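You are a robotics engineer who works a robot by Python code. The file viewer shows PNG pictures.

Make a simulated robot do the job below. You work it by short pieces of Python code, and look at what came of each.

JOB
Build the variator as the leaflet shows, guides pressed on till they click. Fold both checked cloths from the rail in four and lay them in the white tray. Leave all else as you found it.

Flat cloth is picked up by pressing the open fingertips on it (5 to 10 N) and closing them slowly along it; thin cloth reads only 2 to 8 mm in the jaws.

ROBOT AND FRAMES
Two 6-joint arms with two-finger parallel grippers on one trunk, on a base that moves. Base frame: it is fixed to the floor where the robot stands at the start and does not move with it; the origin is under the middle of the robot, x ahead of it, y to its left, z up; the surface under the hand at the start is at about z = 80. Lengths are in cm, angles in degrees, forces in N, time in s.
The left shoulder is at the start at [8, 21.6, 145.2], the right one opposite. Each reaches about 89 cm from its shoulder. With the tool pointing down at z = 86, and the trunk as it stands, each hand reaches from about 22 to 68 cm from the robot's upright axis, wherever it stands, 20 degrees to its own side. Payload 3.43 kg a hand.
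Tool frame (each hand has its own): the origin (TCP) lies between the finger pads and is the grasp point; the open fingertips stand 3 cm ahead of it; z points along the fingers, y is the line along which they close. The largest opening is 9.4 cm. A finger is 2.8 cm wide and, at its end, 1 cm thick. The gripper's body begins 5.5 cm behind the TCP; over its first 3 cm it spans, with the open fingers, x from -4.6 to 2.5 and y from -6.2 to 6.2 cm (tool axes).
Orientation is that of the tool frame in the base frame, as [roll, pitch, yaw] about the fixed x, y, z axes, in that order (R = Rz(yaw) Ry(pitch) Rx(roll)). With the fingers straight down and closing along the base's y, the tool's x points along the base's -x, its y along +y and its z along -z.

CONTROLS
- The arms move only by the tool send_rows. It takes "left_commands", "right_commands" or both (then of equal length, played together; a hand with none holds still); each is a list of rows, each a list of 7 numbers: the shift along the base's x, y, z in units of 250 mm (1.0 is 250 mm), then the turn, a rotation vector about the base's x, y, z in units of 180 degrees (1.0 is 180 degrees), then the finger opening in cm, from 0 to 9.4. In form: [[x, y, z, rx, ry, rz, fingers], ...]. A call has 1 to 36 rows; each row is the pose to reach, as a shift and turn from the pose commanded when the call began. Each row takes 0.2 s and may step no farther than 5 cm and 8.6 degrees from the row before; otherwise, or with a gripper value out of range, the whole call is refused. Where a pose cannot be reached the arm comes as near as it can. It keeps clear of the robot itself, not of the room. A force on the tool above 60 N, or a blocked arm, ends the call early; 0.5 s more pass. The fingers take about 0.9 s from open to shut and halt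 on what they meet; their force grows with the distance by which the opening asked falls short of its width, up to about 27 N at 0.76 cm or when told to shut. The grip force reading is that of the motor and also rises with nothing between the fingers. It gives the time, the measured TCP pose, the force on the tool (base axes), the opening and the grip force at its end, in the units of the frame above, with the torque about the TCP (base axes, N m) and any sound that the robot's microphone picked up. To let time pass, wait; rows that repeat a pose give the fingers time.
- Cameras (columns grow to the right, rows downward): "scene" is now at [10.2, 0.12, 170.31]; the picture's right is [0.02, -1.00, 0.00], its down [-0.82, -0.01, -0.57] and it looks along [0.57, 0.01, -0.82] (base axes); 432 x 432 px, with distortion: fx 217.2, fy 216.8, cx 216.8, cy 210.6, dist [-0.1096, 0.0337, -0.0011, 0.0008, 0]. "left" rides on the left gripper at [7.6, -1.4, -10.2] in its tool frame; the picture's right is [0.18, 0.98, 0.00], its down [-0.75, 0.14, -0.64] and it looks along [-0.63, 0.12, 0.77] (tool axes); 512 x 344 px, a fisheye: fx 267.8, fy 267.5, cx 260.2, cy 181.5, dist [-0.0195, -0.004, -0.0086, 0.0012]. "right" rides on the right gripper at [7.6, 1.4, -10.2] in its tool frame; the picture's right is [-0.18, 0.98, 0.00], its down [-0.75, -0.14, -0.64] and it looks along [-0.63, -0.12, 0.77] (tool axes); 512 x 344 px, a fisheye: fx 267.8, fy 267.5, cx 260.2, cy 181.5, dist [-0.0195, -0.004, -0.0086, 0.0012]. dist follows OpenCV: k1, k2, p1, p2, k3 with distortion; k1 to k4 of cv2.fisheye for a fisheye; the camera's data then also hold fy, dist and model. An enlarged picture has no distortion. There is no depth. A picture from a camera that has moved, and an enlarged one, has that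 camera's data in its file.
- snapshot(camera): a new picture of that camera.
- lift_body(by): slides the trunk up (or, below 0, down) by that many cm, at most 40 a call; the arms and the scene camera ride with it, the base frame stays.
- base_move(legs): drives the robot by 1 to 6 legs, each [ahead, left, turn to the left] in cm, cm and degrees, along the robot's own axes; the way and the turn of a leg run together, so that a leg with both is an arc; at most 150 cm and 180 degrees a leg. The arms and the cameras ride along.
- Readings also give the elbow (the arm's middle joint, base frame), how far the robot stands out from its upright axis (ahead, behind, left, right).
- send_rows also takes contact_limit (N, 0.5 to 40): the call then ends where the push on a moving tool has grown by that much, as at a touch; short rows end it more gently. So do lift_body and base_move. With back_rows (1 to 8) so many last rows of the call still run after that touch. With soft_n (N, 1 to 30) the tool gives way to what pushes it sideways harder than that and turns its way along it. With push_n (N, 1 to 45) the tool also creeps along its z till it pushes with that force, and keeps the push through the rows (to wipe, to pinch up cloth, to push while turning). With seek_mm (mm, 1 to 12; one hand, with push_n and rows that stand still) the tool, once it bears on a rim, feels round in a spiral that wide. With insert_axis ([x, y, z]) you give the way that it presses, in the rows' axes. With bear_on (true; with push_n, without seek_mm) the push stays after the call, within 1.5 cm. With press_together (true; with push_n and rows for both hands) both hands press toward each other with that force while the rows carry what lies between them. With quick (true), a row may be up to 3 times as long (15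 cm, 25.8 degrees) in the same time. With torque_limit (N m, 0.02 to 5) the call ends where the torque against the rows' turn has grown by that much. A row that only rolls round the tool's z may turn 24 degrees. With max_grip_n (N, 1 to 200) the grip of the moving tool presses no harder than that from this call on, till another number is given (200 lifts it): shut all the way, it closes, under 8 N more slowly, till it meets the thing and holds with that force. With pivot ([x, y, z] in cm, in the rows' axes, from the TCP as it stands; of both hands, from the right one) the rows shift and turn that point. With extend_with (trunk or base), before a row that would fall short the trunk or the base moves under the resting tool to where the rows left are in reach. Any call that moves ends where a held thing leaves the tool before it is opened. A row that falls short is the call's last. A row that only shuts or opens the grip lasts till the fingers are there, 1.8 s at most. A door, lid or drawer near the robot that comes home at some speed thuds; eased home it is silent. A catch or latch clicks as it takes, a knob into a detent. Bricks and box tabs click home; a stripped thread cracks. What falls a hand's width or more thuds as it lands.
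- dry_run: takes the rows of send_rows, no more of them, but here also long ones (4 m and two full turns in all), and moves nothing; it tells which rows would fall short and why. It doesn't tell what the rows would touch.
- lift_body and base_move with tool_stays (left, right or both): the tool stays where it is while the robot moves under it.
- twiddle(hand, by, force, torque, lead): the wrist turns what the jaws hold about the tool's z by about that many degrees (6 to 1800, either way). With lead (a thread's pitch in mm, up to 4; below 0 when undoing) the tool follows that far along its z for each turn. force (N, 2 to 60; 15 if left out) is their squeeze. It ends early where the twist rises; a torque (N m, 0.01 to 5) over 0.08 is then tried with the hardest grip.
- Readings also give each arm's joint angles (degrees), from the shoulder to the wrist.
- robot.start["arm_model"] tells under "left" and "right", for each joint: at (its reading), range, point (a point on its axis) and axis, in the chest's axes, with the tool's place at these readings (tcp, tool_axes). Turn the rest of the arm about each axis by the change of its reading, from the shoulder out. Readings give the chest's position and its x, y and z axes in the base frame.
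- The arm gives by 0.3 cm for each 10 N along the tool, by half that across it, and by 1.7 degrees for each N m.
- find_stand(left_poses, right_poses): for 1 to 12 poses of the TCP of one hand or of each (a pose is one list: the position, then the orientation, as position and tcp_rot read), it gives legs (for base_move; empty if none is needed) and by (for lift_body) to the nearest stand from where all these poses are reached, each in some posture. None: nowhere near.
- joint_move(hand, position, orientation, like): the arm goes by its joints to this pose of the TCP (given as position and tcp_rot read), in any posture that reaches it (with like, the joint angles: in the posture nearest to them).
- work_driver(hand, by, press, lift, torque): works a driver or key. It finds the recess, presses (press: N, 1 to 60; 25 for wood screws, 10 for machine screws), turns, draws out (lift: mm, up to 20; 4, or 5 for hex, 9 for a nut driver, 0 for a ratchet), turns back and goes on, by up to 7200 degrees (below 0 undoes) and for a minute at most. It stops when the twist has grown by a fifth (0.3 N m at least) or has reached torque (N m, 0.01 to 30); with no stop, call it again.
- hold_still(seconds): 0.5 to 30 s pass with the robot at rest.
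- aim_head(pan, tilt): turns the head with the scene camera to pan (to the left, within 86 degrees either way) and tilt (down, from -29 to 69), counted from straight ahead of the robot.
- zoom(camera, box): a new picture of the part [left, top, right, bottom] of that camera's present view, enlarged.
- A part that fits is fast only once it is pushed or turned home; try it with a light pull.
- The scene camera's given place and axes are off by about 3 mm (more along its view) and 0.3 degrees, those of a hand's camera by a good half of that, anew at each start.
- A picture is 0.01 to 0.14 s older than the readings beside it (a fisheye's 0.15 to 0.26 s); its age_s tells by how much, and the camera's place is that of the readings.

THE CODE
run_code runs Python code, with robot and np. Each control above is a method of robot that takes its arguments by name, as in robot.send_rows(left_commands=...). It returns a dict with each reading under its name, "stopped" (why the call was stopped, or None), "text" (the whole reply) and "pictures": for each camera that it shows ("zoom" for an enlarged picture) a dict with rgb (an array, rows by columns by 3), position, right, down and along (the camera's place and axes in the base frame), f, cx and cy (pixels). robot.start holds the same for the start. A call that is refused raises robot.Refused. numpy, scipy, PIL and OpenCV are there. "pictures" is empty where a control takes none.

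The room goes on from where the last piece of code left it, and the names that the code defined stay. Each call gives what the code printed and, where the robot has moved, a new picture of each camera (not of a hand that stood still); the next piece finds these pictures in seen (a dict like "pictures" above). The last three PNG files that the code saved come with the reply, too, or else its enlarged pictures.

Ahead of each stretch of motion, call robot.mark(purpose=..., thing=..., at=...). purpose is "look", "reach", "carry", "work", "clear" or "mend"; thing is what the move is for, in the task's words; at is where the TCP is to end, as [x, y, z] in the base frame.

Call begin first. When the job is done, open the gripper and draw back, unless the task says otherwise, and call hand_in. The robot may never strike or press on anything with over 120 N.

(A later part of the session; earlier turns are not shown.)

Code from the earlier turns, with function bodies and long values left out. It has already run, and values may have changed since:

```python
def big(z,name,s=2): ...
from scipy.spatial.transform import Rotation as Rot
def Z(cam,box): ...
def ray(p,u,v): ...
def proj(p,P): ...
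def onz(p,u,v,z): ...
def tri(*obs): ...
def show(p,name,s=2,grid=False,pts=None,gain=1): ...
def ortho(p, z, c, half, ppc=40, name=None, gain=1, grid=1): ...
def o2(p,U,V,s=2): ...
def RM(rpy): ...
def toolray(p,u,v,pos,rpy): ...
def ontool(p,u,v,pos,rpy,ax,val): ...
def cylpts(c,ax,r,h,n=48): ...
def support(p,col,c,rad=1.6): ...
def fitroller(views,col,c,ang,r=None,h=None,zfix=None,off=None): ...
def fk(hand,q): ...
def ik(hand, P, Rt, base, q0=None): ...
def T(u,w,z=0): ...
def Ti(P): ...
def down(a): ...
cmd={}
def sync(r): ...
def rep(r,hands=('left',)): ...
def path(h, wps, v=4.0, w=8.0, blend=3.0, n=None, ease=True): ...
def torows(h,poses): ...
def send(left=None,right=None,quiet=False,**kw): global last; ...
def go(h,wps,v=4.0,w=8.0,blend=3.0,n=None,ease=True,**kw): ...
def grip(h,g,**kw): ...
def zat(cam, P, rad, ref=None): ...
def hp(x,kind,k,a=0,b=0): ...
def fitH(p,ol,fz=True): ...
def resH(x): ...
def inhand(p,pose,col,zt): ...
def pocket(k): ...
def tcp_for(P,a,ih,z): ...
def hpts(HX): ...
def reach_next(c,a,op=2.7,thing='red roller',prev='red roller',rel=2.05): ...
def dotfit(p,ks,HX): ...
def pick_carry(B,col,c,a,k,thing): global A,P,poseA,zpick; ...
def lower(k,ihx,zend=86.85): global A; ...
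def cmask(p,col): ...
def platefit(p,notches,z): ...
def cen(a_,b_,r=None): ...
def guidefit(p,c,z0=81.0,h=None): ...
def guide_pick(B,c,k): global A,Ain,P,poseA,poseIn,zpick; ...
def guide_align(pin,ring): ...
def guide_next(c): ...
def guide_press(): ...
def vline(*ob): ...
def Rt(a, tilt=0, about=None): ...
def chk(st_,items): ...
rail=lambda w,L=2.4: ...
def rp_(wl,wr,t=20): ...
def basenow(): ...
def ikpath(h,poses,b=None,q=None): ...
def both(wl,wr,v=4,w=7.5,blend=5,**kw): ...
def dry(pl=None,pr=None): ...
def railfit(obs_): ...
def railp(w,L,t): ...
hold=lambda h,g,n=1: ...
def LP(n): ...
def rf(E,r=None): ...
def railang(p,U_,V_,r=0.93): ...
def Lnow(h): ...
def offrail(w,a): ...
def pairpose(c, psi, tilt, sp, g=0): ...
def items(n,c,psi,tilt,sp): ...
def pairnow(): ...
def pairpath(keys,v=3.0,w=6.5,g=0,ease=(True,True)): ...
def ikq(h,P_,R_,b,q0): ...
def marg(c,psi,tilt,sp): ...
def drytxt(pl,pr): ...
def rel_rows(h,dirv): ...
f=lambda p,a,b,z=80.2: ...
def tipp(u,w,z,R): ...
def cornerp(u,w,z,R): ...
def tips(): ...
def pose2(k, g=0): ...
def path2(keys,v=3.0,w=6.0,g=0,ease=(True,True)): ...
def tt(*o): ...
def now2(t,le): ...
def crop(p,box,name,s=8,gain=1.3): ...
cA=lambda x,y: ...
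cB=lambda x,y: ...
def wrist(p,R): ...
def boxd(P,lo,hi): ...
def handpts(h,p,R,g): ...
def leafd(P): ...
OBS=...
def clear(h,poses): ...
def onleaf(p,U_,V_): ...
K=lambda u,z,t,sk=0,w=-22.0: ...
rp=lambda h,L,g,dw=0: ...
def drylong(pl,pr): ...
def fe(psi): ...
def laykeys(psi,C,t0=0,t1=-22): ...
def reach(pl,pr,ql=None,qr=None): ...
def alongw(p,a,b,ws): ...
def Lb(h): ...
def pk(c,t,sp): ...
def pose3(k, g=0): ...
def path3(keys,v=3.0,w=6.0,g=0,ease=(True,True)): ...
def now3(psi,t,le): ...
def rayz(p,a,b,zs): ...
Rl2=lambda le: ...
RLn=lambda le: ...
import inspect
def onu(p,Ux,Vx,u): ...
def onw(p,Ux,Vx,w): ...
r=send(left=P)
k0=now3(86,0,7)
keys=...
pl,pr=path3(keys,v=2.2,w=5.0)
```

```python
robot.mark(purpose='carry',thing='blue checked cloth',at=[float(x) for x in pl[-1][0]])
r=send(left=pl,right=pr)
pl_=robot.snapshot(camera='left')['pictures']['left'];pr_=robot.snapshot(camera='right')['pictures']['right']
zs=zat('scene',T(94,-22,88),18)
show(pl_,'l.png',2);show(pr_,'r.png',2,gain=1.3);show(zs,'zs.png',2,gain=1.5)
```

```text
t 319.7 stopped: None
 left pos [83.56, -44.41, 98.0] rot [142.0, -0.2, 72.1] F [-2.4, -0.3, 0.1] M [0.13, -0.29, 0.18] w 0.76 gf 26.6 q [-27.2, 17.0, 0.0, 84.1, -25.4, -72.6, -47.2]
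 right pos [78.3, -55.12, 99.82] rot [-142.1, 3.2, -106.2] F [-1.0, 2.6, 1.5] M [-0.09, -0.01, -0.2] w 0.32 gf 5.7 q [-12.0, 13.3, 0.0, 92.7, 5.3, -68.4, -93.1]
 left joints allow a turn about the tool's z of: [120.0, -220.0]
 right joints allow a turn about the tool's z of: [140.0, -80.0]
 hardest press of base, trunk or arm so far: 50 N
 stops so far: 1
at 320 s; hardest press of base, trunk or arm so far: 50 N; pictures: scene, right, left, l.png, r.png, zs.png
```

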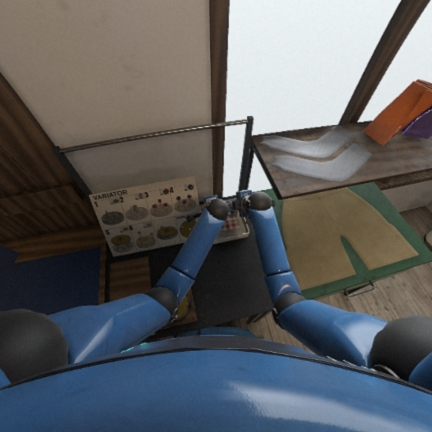

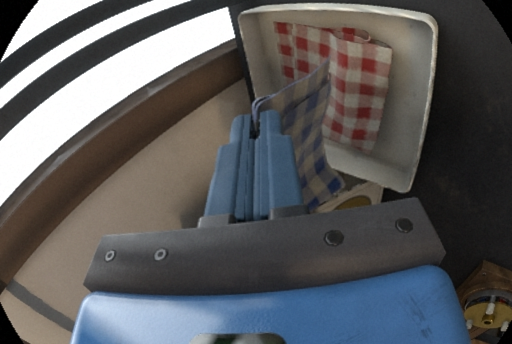

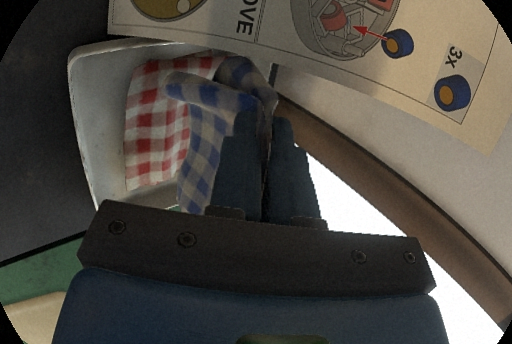

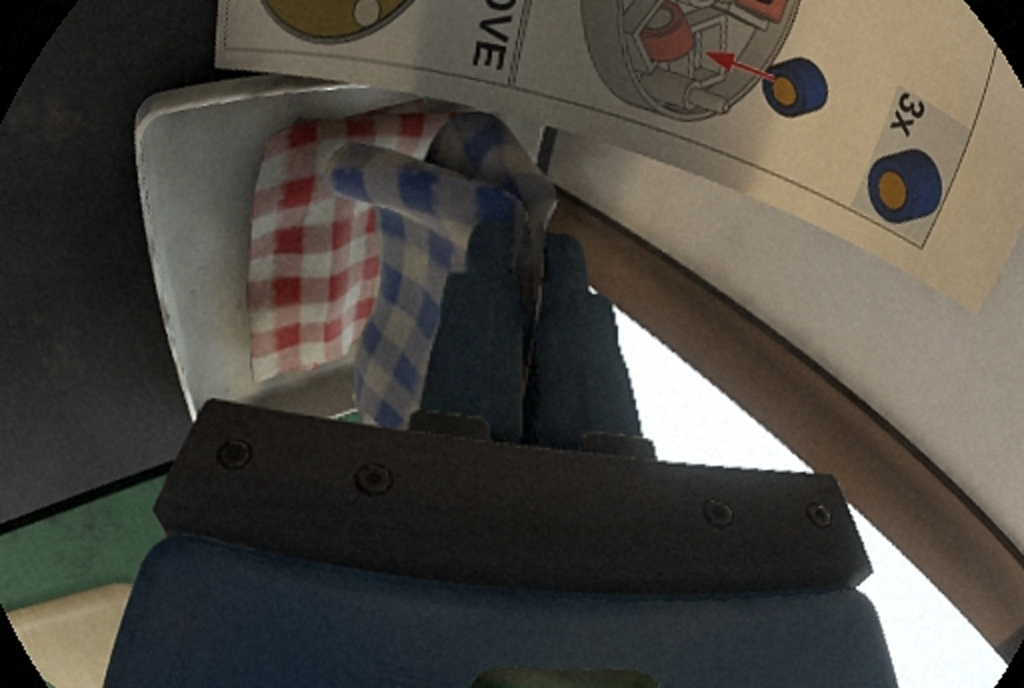

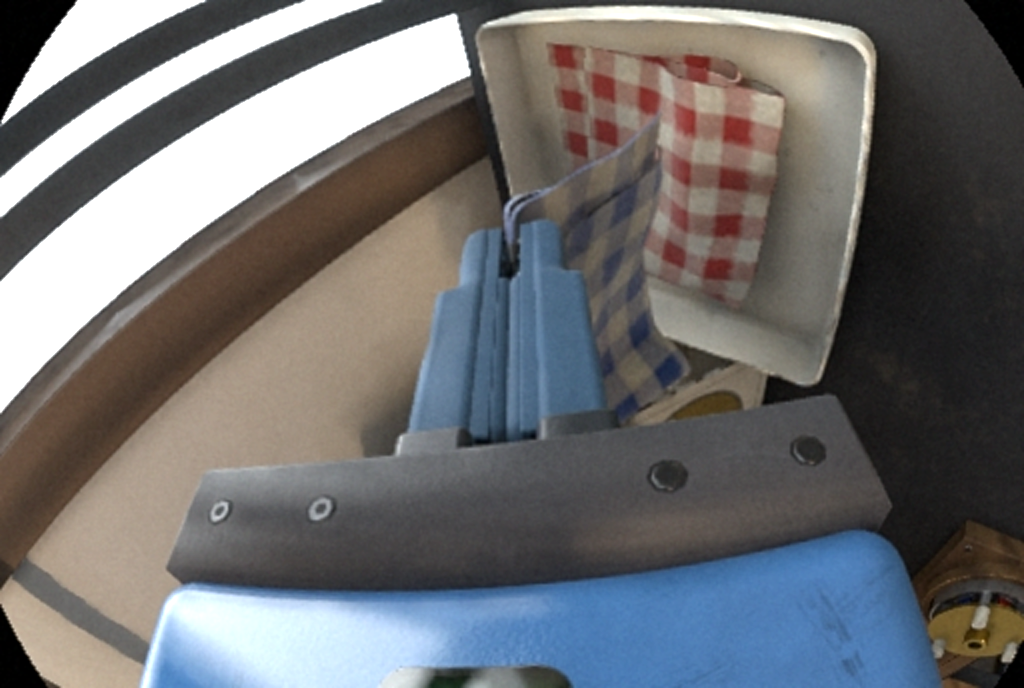

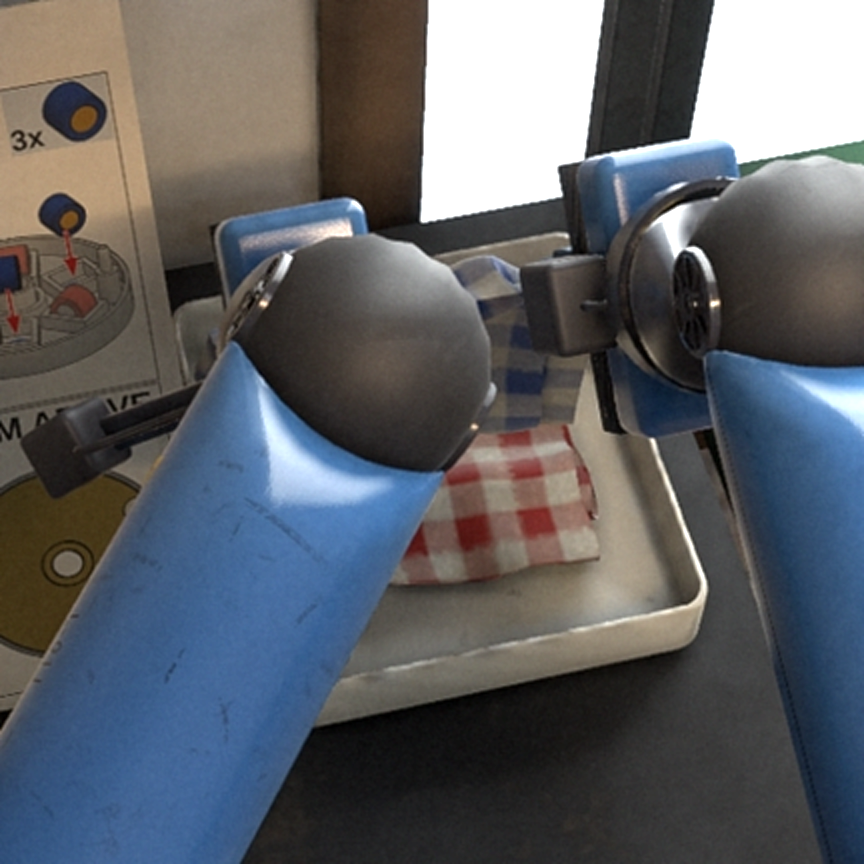

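```python
zl=Z('left',[150,35,300,220]);zr=Z('right',[235,45,365,220])
show(zl,'zl.png',2,gain=2.0);show(zr,'zr.png',2,gain=1.7)
print(zl['rgb'].shape,zr['rgb'].shape,Ti(zl['position']),Ti(zr['position']),[np.round(Ti(x),2) for x in tips()])
print(tt(o2(pl_,340,168),o2(pr_,684,372)))
print(tt(o2(zs,575,425),o2(pr_,660,118)))
```

```text
(512, 512, 3) (512, 512, 3) [ 85.76  -8.38 105.23] [ 84.53 -36.06 106.56] [array([ 95.15, -15.9 ,  95.7 ]), array([ 93.45, -27.5 ,  97.49])]
(array([ 92.56, -15.18,  87.88]), [0.053, 0.053])
(array([ 94.11, -28.43,  86.2 ]), [0.066, 0.066])
at 320 s; hardest press of base, trunk or arm so far: 50 N; pictures: zl.png, zr.png
```

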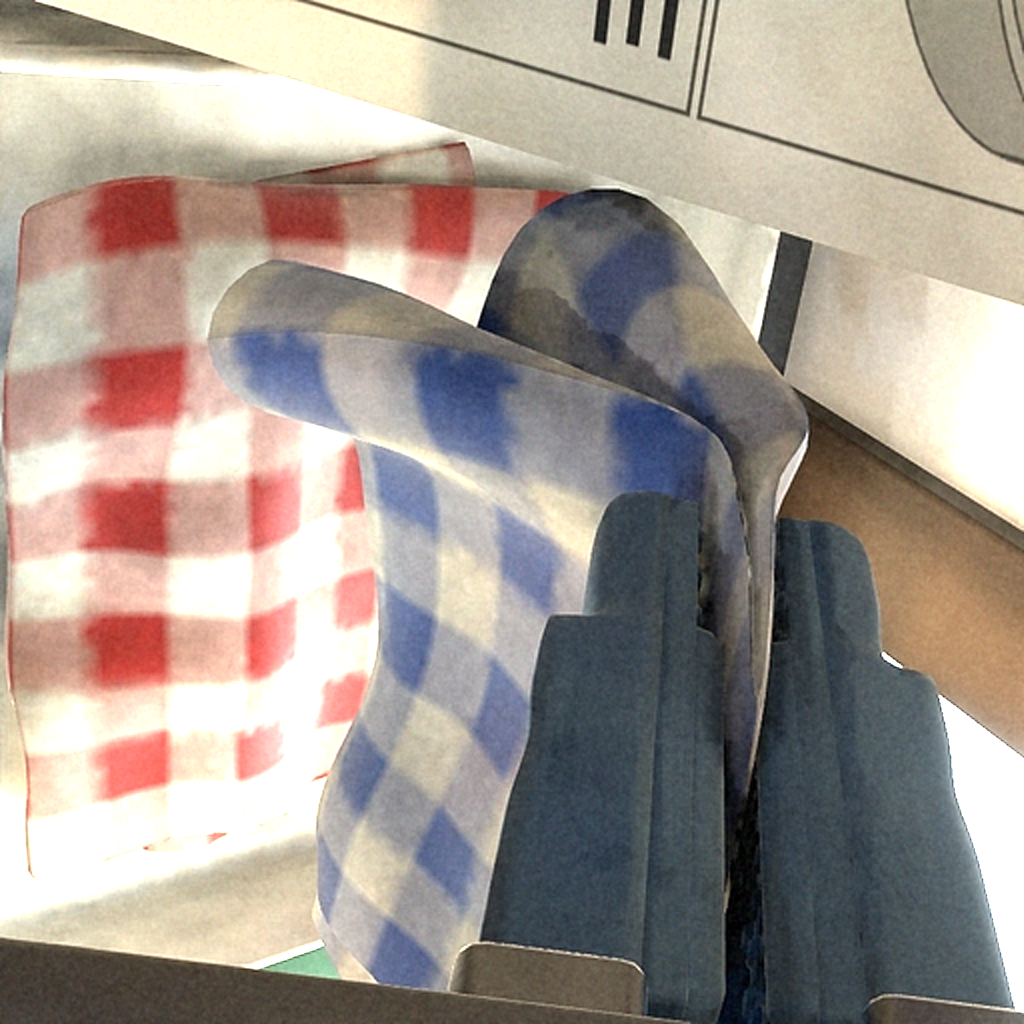

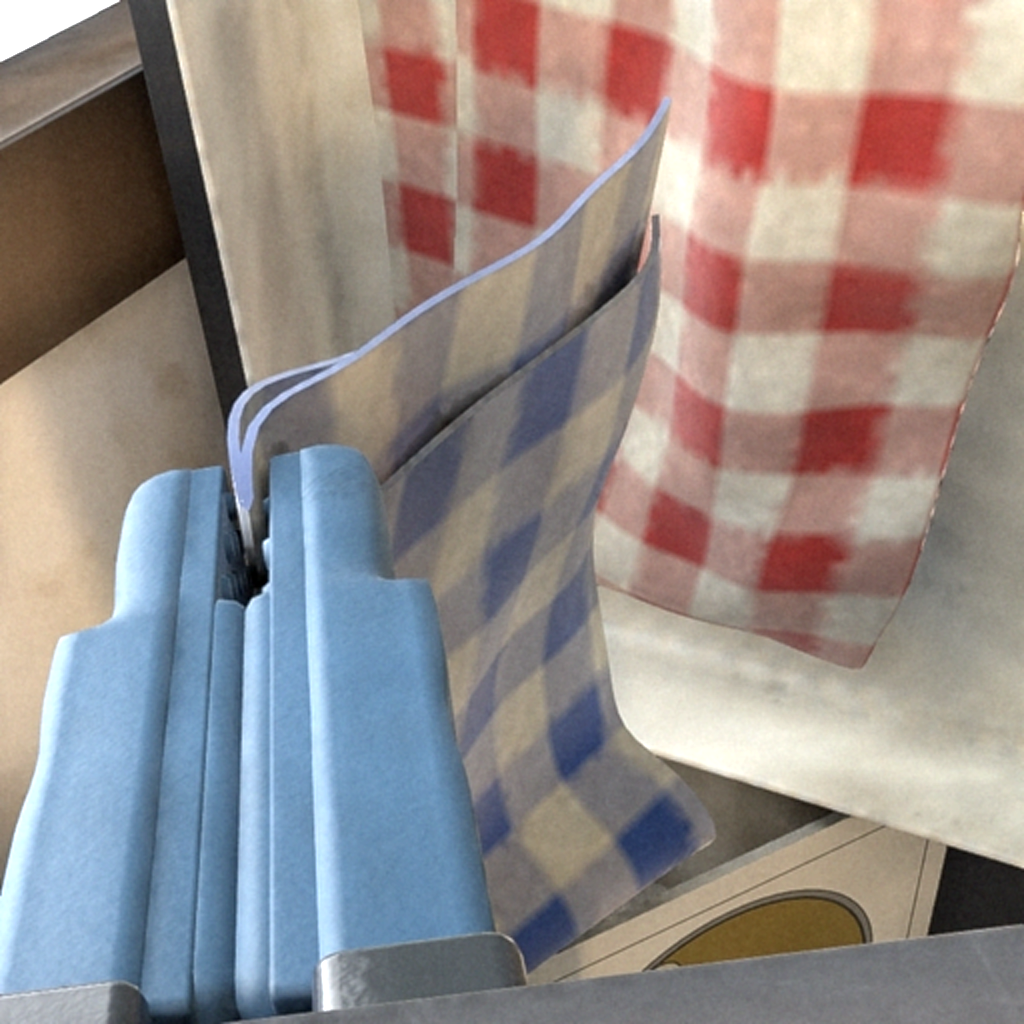

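```python
KB=lambda u,z,t,sk=0.3,w=-22.4,le=4:np.r_[u,w,z,t,11.6,sk,le,2.27]
kn=np.r_[95,-21.7,95.7,38,11.6,.3,4,2.27]
keys=[kn,KB(101,94.6,47,.5,-22.2),KB(104.7,93.0,54,.6),KB(105.0,91.2,55,.6)]
pl,pr=path2(keys,v=1.8,w=5)
print(len(pl));clear('left',pl);clear('right',pr);print(drytxt(pl,pr))
print([np.round(Ti(p[-1][0]+p[-1][1][:,2]*3),1) for p in (pl,pr)])
keys2=keys+[KB(103.8,89.3,54,.6),KB(101.5,88.3,51,.5),KB(98,86.6,46,.4),KB(95,84.3,42,.3)]
pl2,pr2=path2(keys2,v=1.8,w=5)
print(len(pl2));clear('left',pl2);clear('right',pr2);print(drytxt(pl2,pr2))
```

```text
9
left {'leaflet': (1.9, 7, 20), 'wall': (5.5, 8, 45)}
right {'shelf': (2.4, 2, 0), 'post': (3.4, 8, 52)}
every row is in reach
[array([105.3, -16.6,  91.2]), array([102.8, -28.2,  92.5])]
16
left {'leaflet': (1.9, 9, 24), 'rim': (2.1, 15, 52), 'wall': (5.6, 7, 31), 'bench': (3.7, 15, 38)}
right {'shelf': (2.4, 2, 0), 'post': (3.4, 7, 52), 'rim': (3.0, 15, 45), 'bench': (5.3, 15, 45)}
every row is in reach
at 320 s; hardest press of base, trunk or arm so far: 50 N; pictures: scene
```

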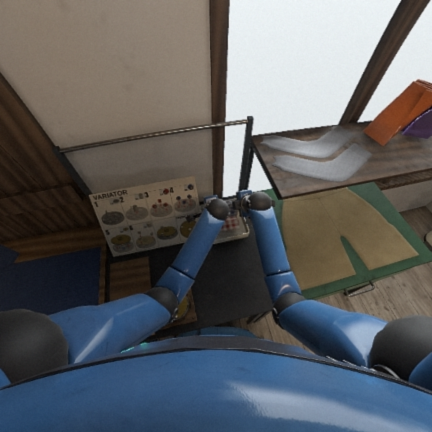

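```python
keys=[kn,KB(100.8,94.6,47,.5,-22.2),KB(104.3,92.9,54,.7),KB(104.7,91.1,55,.8)]
pl,pr=path2(keys,v=1.5,w=4)
robot.mark(purpose='carry',thing='blue checked cloth',at=[float(x) for x in pl[-1][0]])
r=send(left=pl,right=pr)
pl_=robot.snapshot(camera='left')['pictures']['left'];pr_=robot.snapshot(camera='right')['pictures']['right']
zl=Z('left',[130,35,310,220]);zr=Z('right',[225,45,395,220]);zs=zat('scene',T(99,-22,85),16)
show(zl,'zl.png',2,gain=1.8);show(zr,'zr.png',2,gain=1.5);show(zs,'zs.png',2,gain=1.6)
```

```text
t 322.5 stopped: None
 left pos [92.24, -47.93, 92.82] rot [125.1, 0.0, 71.8] F [0.3, -0.6, 0.6] M [0.32, 0.11, -0.08] w 0.76 gf 27.1 q [-23.8, 27.6, 0.0, 50.6, -49.3, -41.2, -24.9]
 right pos [86.04, -58.45, 94.09] rot [-125.3, 2.5, -105.2] F [-0.6, 2.0, -0.6] M [0.13, -0.11, -0.23] w 0.32 gf 5.8 q [-11.2, 21.1, 0.0, 63.3, 12.1, -30.4, -101.8]
 left joints allow a turn about the tool's z of: [140.0, -190.0]
 right joints allow a turn about the tool's z of: [140.0, -70.0]
 hardest press of base, trunk or arm so far: 50 N
 stops so far: 1
at 323 s; hardest press of base, trunk or arm so far: 50 N; pictures: scene, right, left, zl.png, zr.png, zs.png
```

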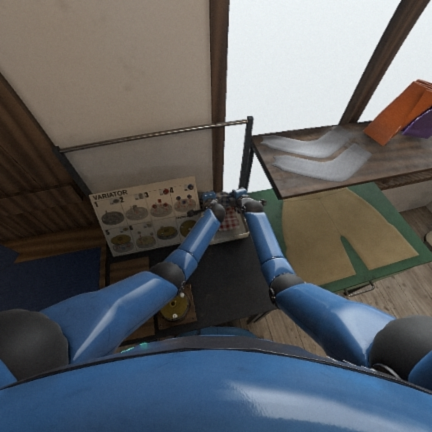

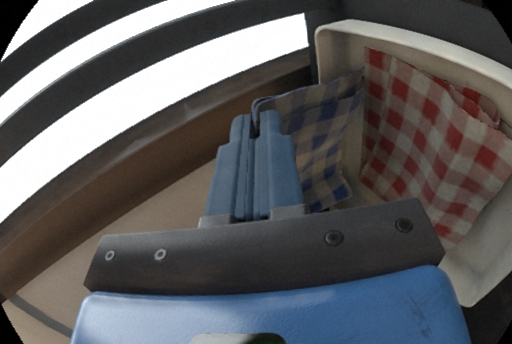

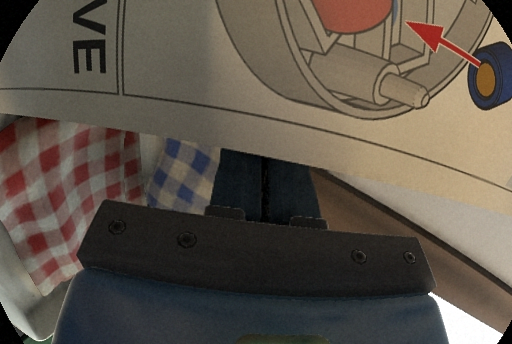

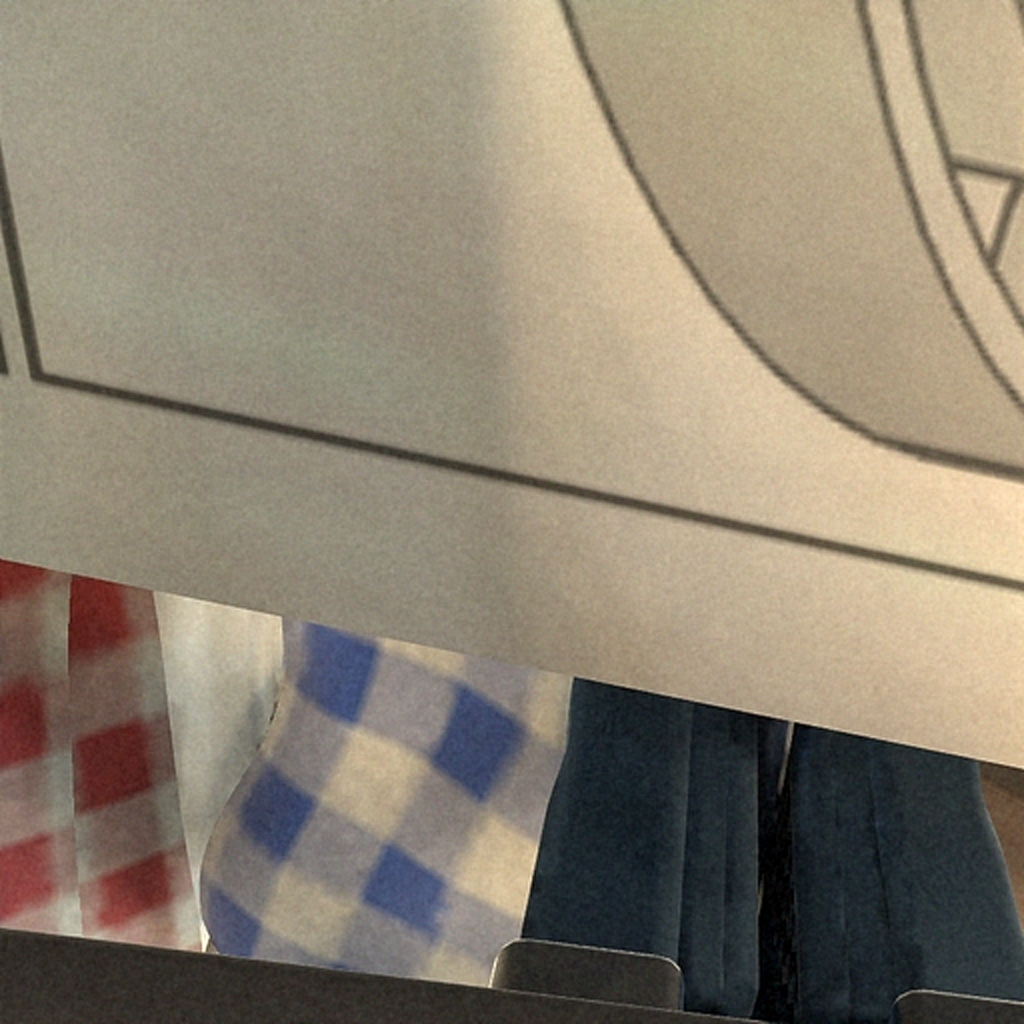

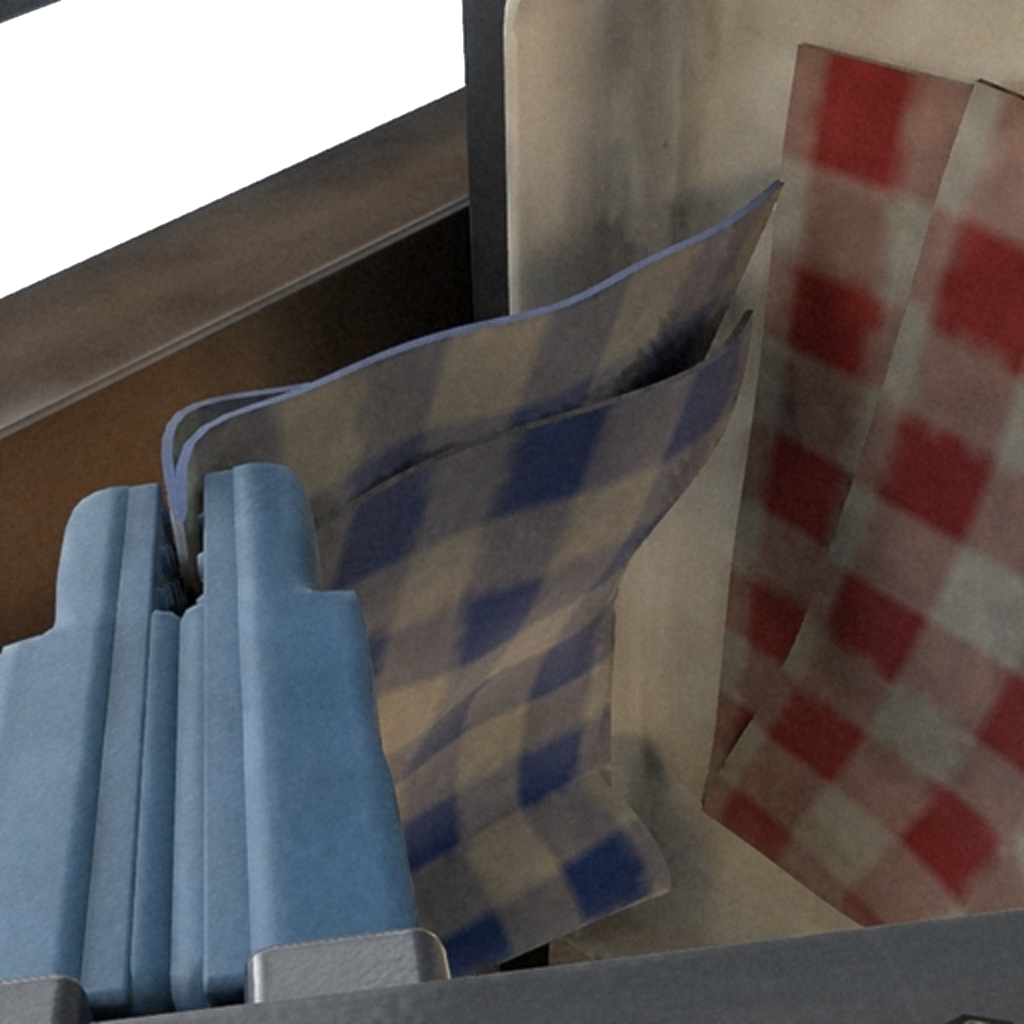

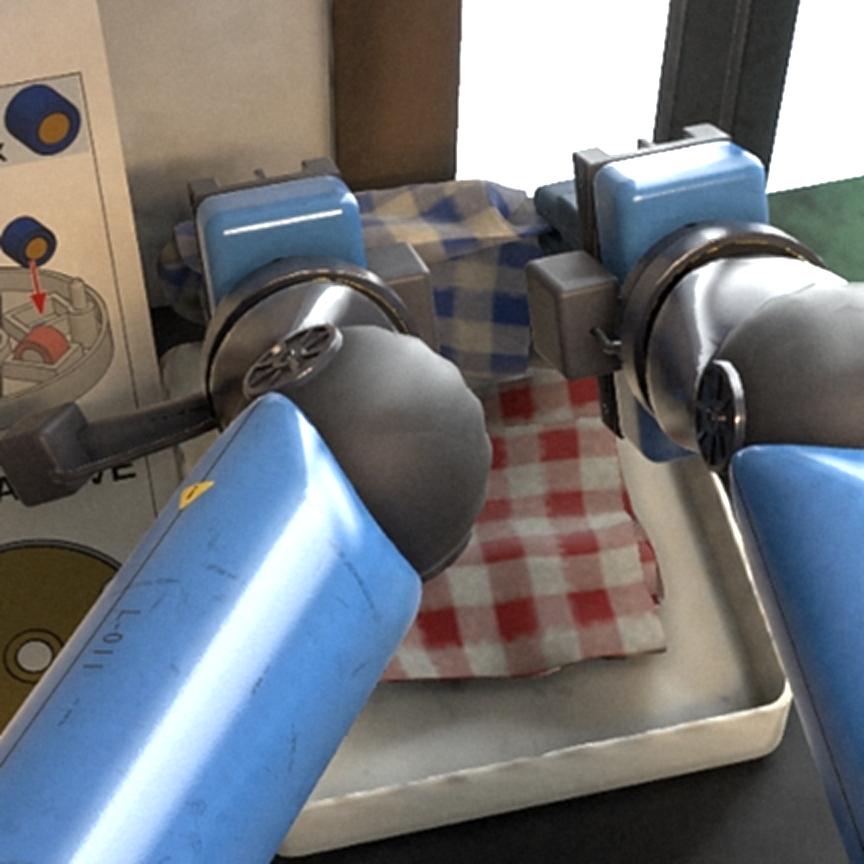

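```python
def onw(p,Ux,Vx,w):
    a=f(p,Ux,Vx,82);b=f(p,Ux,Vx,86);s=(w-a[1])/(b[1]-a[1]);return np.round(a+(b-a)*s,1)
print([np.round(Ti(x),2) for x in tips()])
print('free',[onw(zr,780,183,w) for w in (-28.8,-29.1,-29.4)],[onw(zr,750,312,w) for w in (-26.5,-27,-27.5)])
print('crease',[onw(zr,667,880,w) for w in (-15.3,-15.9,-16.5)])
print('mid',tt(o2(zl,205,870),o2(zr,640,550)),tt(o2(zl,285,700),o2(zr,610,700)))
print('far leg',[np.round(f(zs,165,275,z),1) for z in (84,85,86,88)],[np.round(f(zs,190,325,z),1) for z in (83,84,85,86)])
print('red far corner',f(zr,803,45,80.5),f(zr,705,805,81),f(zr,978,80,81))
```

```text
[array([105.1, -16.6,  91.1]), array([102.44, -28.2 ,  92.4 ])]
free [array([103.4, -28.8,  80.7]), array([103. , -29.1,  81.4]), array([102.5, -29.4,  82.1])] [array([104.1, -26.5,  80.2]), array([103.4, -27. ,  81.1]), array([102.8, -27.5,  82. ])]
crease [array([103. , -15.3,  82.6]), array([102.7, -15.9,  83. ]), array([102.3, -16.5,  83.5])]
mid (array([102.61, -24.21,  83.61]), [0.553, 0.553]) (array([103.49, -20.87,  83.97]), [0.019, 0.019])
far leg [array([109.2, -13.7,  84. ]), array([108.5, -13.6,  85. ]), array([107.7, -13.6,  86. ]), array([106.2, -13.4,  88. ])] [array([107.4, -14.3,  83. ]), array([106.6, -14.2,  84. ]), array([105.9, -14.1,  85. ]), array([105.2, -14. ,  86. ])]
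red far corner [103.48 -30.56  80.5 ] [103.39 -16.11  81.  ] [100.66 -30.54  81.  ]
at 323 s; hardest press of base, trunk or arm so far: 50 N; pictures: none, as the robot has not moved
```

```python
kn=KB(104.7,91.1,55,.8)
keys=[kn,KB(104.1,90.2,55,.8),KB(102.6,89.7,55,.7),KB(100.5,89.3,54,.6),KB(97.8,88.0,51,.5)]
pl,pr=path2(keys,v=1.2,w=4)
clear('left',pl);clear('right',pr)
robot.mark(purpose='carry',thing='blue checked cloth',at=[float(x) for x in pl[-1][0]])
r=send(left=pl,right=pr)
zl=Z('left',[110,35,310,220]);zr=Z('right',[225,45,395,220]);zs=zat('scene',T(99,-22,85),16)
show(zl,'zl.png',2,gain=1.8);show(zr,'zr.png',2,gain=1.5);show(zs,'zs.png',2,gain=1.6)
```

```text
left {'leaflet': (1.9, 2, 24), 'rim': (4.3, 8, 52), 'wall': (5.9, 0, 31)}
right {'post': (3.8, 0, 52), 'rim': (5.7, 8, 45)}
t 325.2 stopped: None
 left pos [85.62, -45.76, 89.85] rot [129.2, 0.0, 71.9] F [-1.1, -1.8, 0.4] M [0.39, -0.04, 0.23] w 0.76 gf 27.3 q [-28.5, 18.7, 0.0, 61.1, -45.0, -47.6, -25.9]
 right pos [79.82, -56.37, 91.3] rot [-129.1, 2.9, -105.4] F [0.7, 2.0, 0.1] M [-0.17, 0.05, -0.41] w 0.32 gf 6.8 q [-10.8, 11.2, 0.0, 74.4, 11.0, -35.4, -100.5]
 left joints allow a turn about the tool's z of: [140.0, -190.0]
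 right joints allow a turn about the tool's z of: [140.0, -70.0]
 hardest press of base, trunk or arm so far: 50 N
 stops so far: 1
at 325 s; hardest press of base, trunk or arm so far: 50 N; pictures: scene, right, left, zl.png, zr.png, zs.png
```

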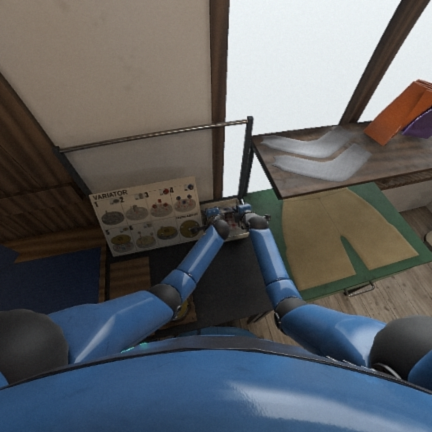

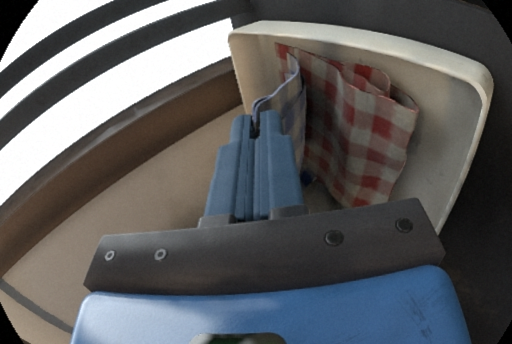

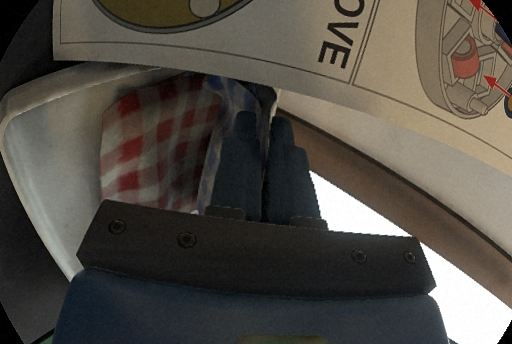

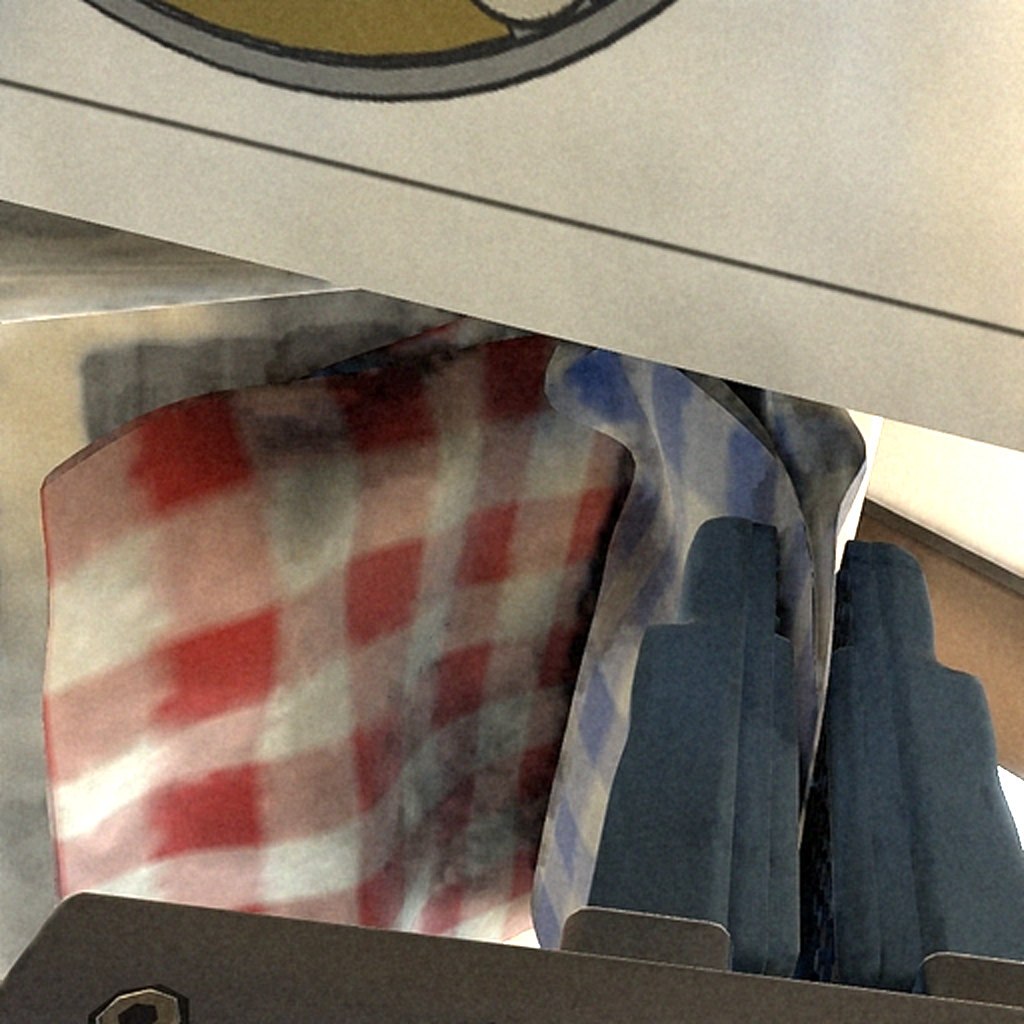

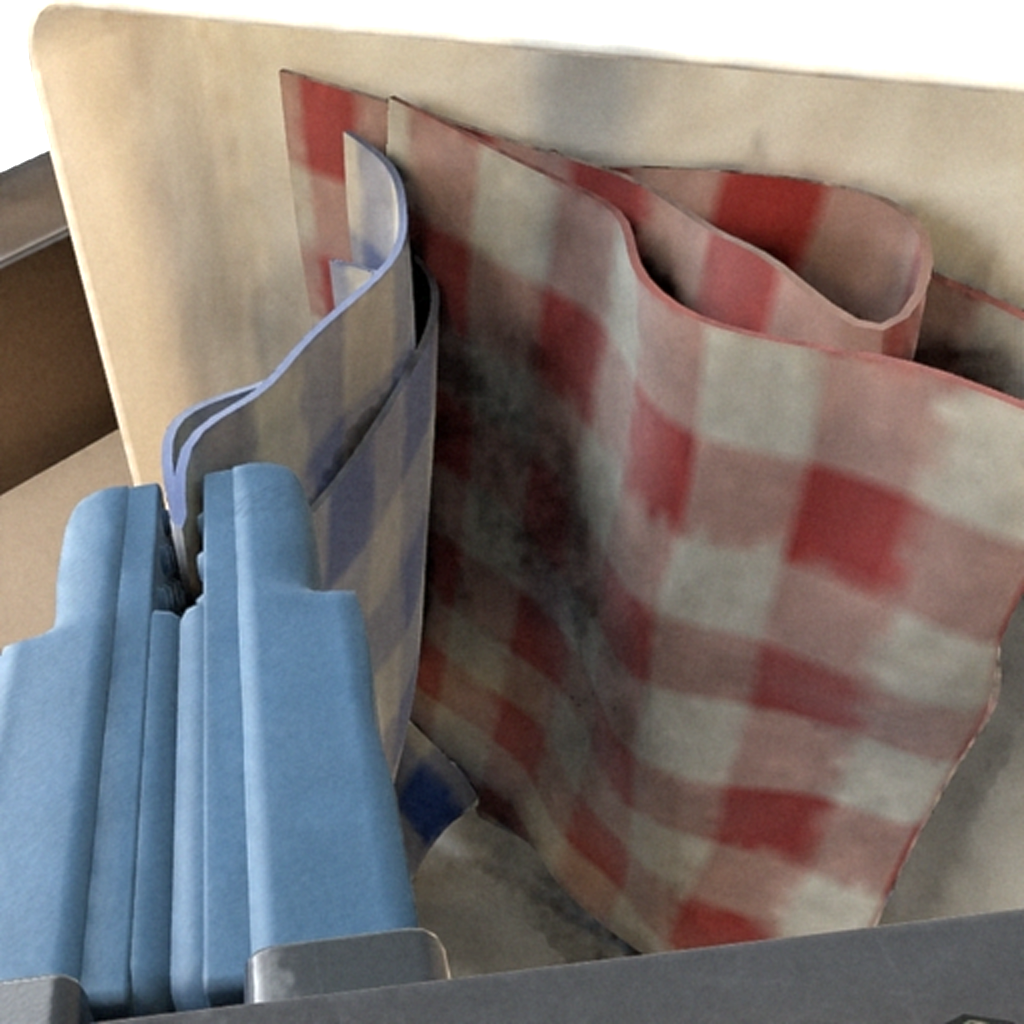

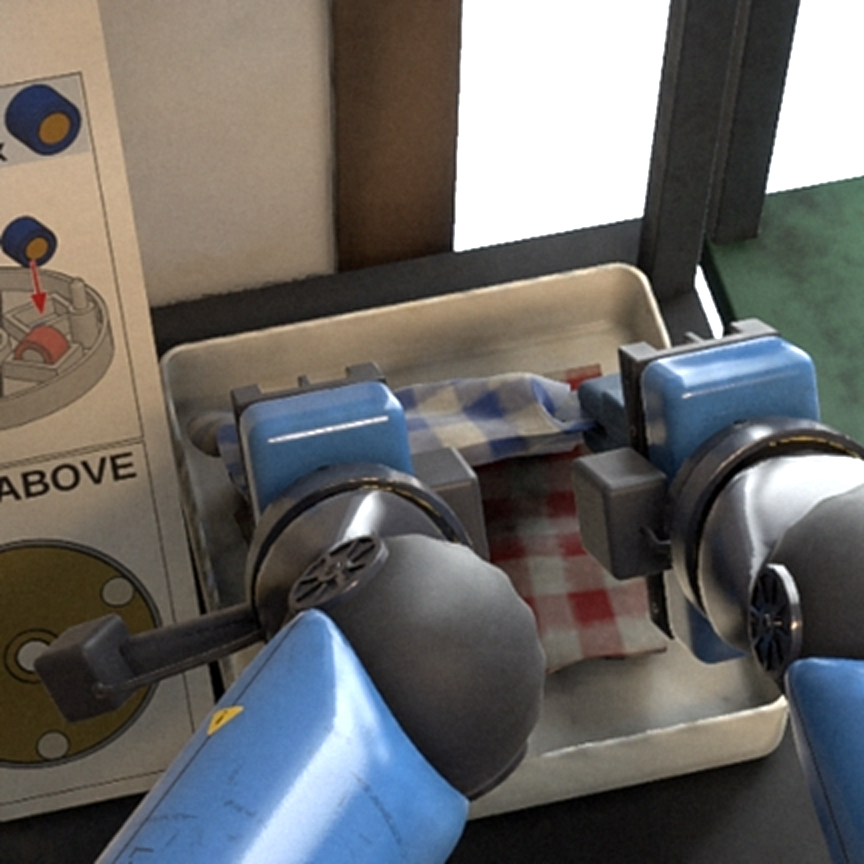

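```python
print([np.round(Ti(x),2) for x in tips()])
print('crease foot',tt(o2(zl,552,385),o2(zr,477,805)))
print('free',[np.round(f(zr,345,135,z),1) for z in (80.7,81,81.4)],[np.round(f(zr,332,262,z),1) for z in (80.7,81,81.4)])
print('far leg',[np.round(f(zs,195,425,z),1) for z in (81,82,83,84,85)])
print('red corners',np.round(f(zr,282,70,80.5),1),np.round(f(zr,392,98,80.9),1))
```

```text
[array([ 98.05, -16.6 ,  88.  ]), array([ 95.79, -28.2 ,  89.43])]
crease foot (array([ 99.71, -15.98,  80.97]), [0.07, 0.07])
free [array([102. , -29.8,  80.7]), array([101.7, -29.9,  81. ]), array([101.3, -30.1,  81.4])] [array([102.7, -27.6,  80.7]), array([102.4, -27.8,  81. ]), array([101.9, -28. ,  81.4])]
far leg [array([104. , -13.7,  81. ]), array([103.3, -13.6,  82. ]), array([102.6, -13.6,  83. ]), array([102. , -13.5,  84. ]), array([101.3, -13.4,  85. ])]
red corners [103.6 -30.6  80.5] [100.7 -30.5  80.9]
at 325 s; hardest press of base, trunk or arm so far: 50 N; pictures: none, as the robot has not moved
```

```python
kn=KB(97.8,88.0,51,.5)
keys=[kn,np.r_[95.1,-22.5,86.9,50,11.6,.6,4,2.0],np.r_[93.2,-22.6,85.3,49,11.6,.8,4,1.6],np.r_[92.25,-22.7,83.8,48,11.6,1.0,4,1.2]]
pl,pr=path2(keys,v=1.2,w=4)
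clear('left',pl);clear('right',pr);print(drytxt(pl,pr))
robot.mark(purpose='carry',thing='blue checked cloth',at=[float(x) for x in pl[-1][0]])
r=send(left=pl,right=pr)
zl=Z('left',[130,35,370,220]);zr=Z('right',[165,25,375,220]);zs=zat('scene',T(96,-22,83),15)
show(zl,'zl.png',2,gain=1.8);show(zr,'zr.png',2,gain=1.4);show(zs,'zs.png',2,gain=1.6)
```

```text
left {'leaflet': (3.2, 1, 54), 'rim': (2.3, 6, 52), 'bench': (3.1, 8, 38)}
right {'rim': (2.1, 8, 45), 'bench': (3.9, 8, 45)}
every row is in reach
t 327.5 stopped: None
 left pos [80.6, -44.4, 85.77] rot [132.0, -0.1, 71.9] F [-0.6, -0.6, 0.4] M [0.3, -0.14, -0.03] w 0.76 gf 26.9 q [-32.9, 15.0, 0.0, 60.3, -46.3, -48.7, -19.8]
 right pos [75.15, -55.1, 86.6] rot [-132.3, 3.0, -105.5] F [-0.7, 3.2, 0.9] M [-0.17, 0.07, -0.34] w 0.32 gf 6.2 q [-10.1, 5.8, 0.0, 74.3, 12.4, -33.2, -102.6]
 left joints allow a turn about the tool's z of: [150.0, -190.0]
 right joints allow a turn about the tool's z of: [140.0, -70.0]
 hardest press of base, trunk or arm so far: 50 N
 stops so far: 1
at 327 s; hardest press of base, trunk or arm so far: 50 N; pictures: scene, right, left, zl.png, zr.png, zs.png
```

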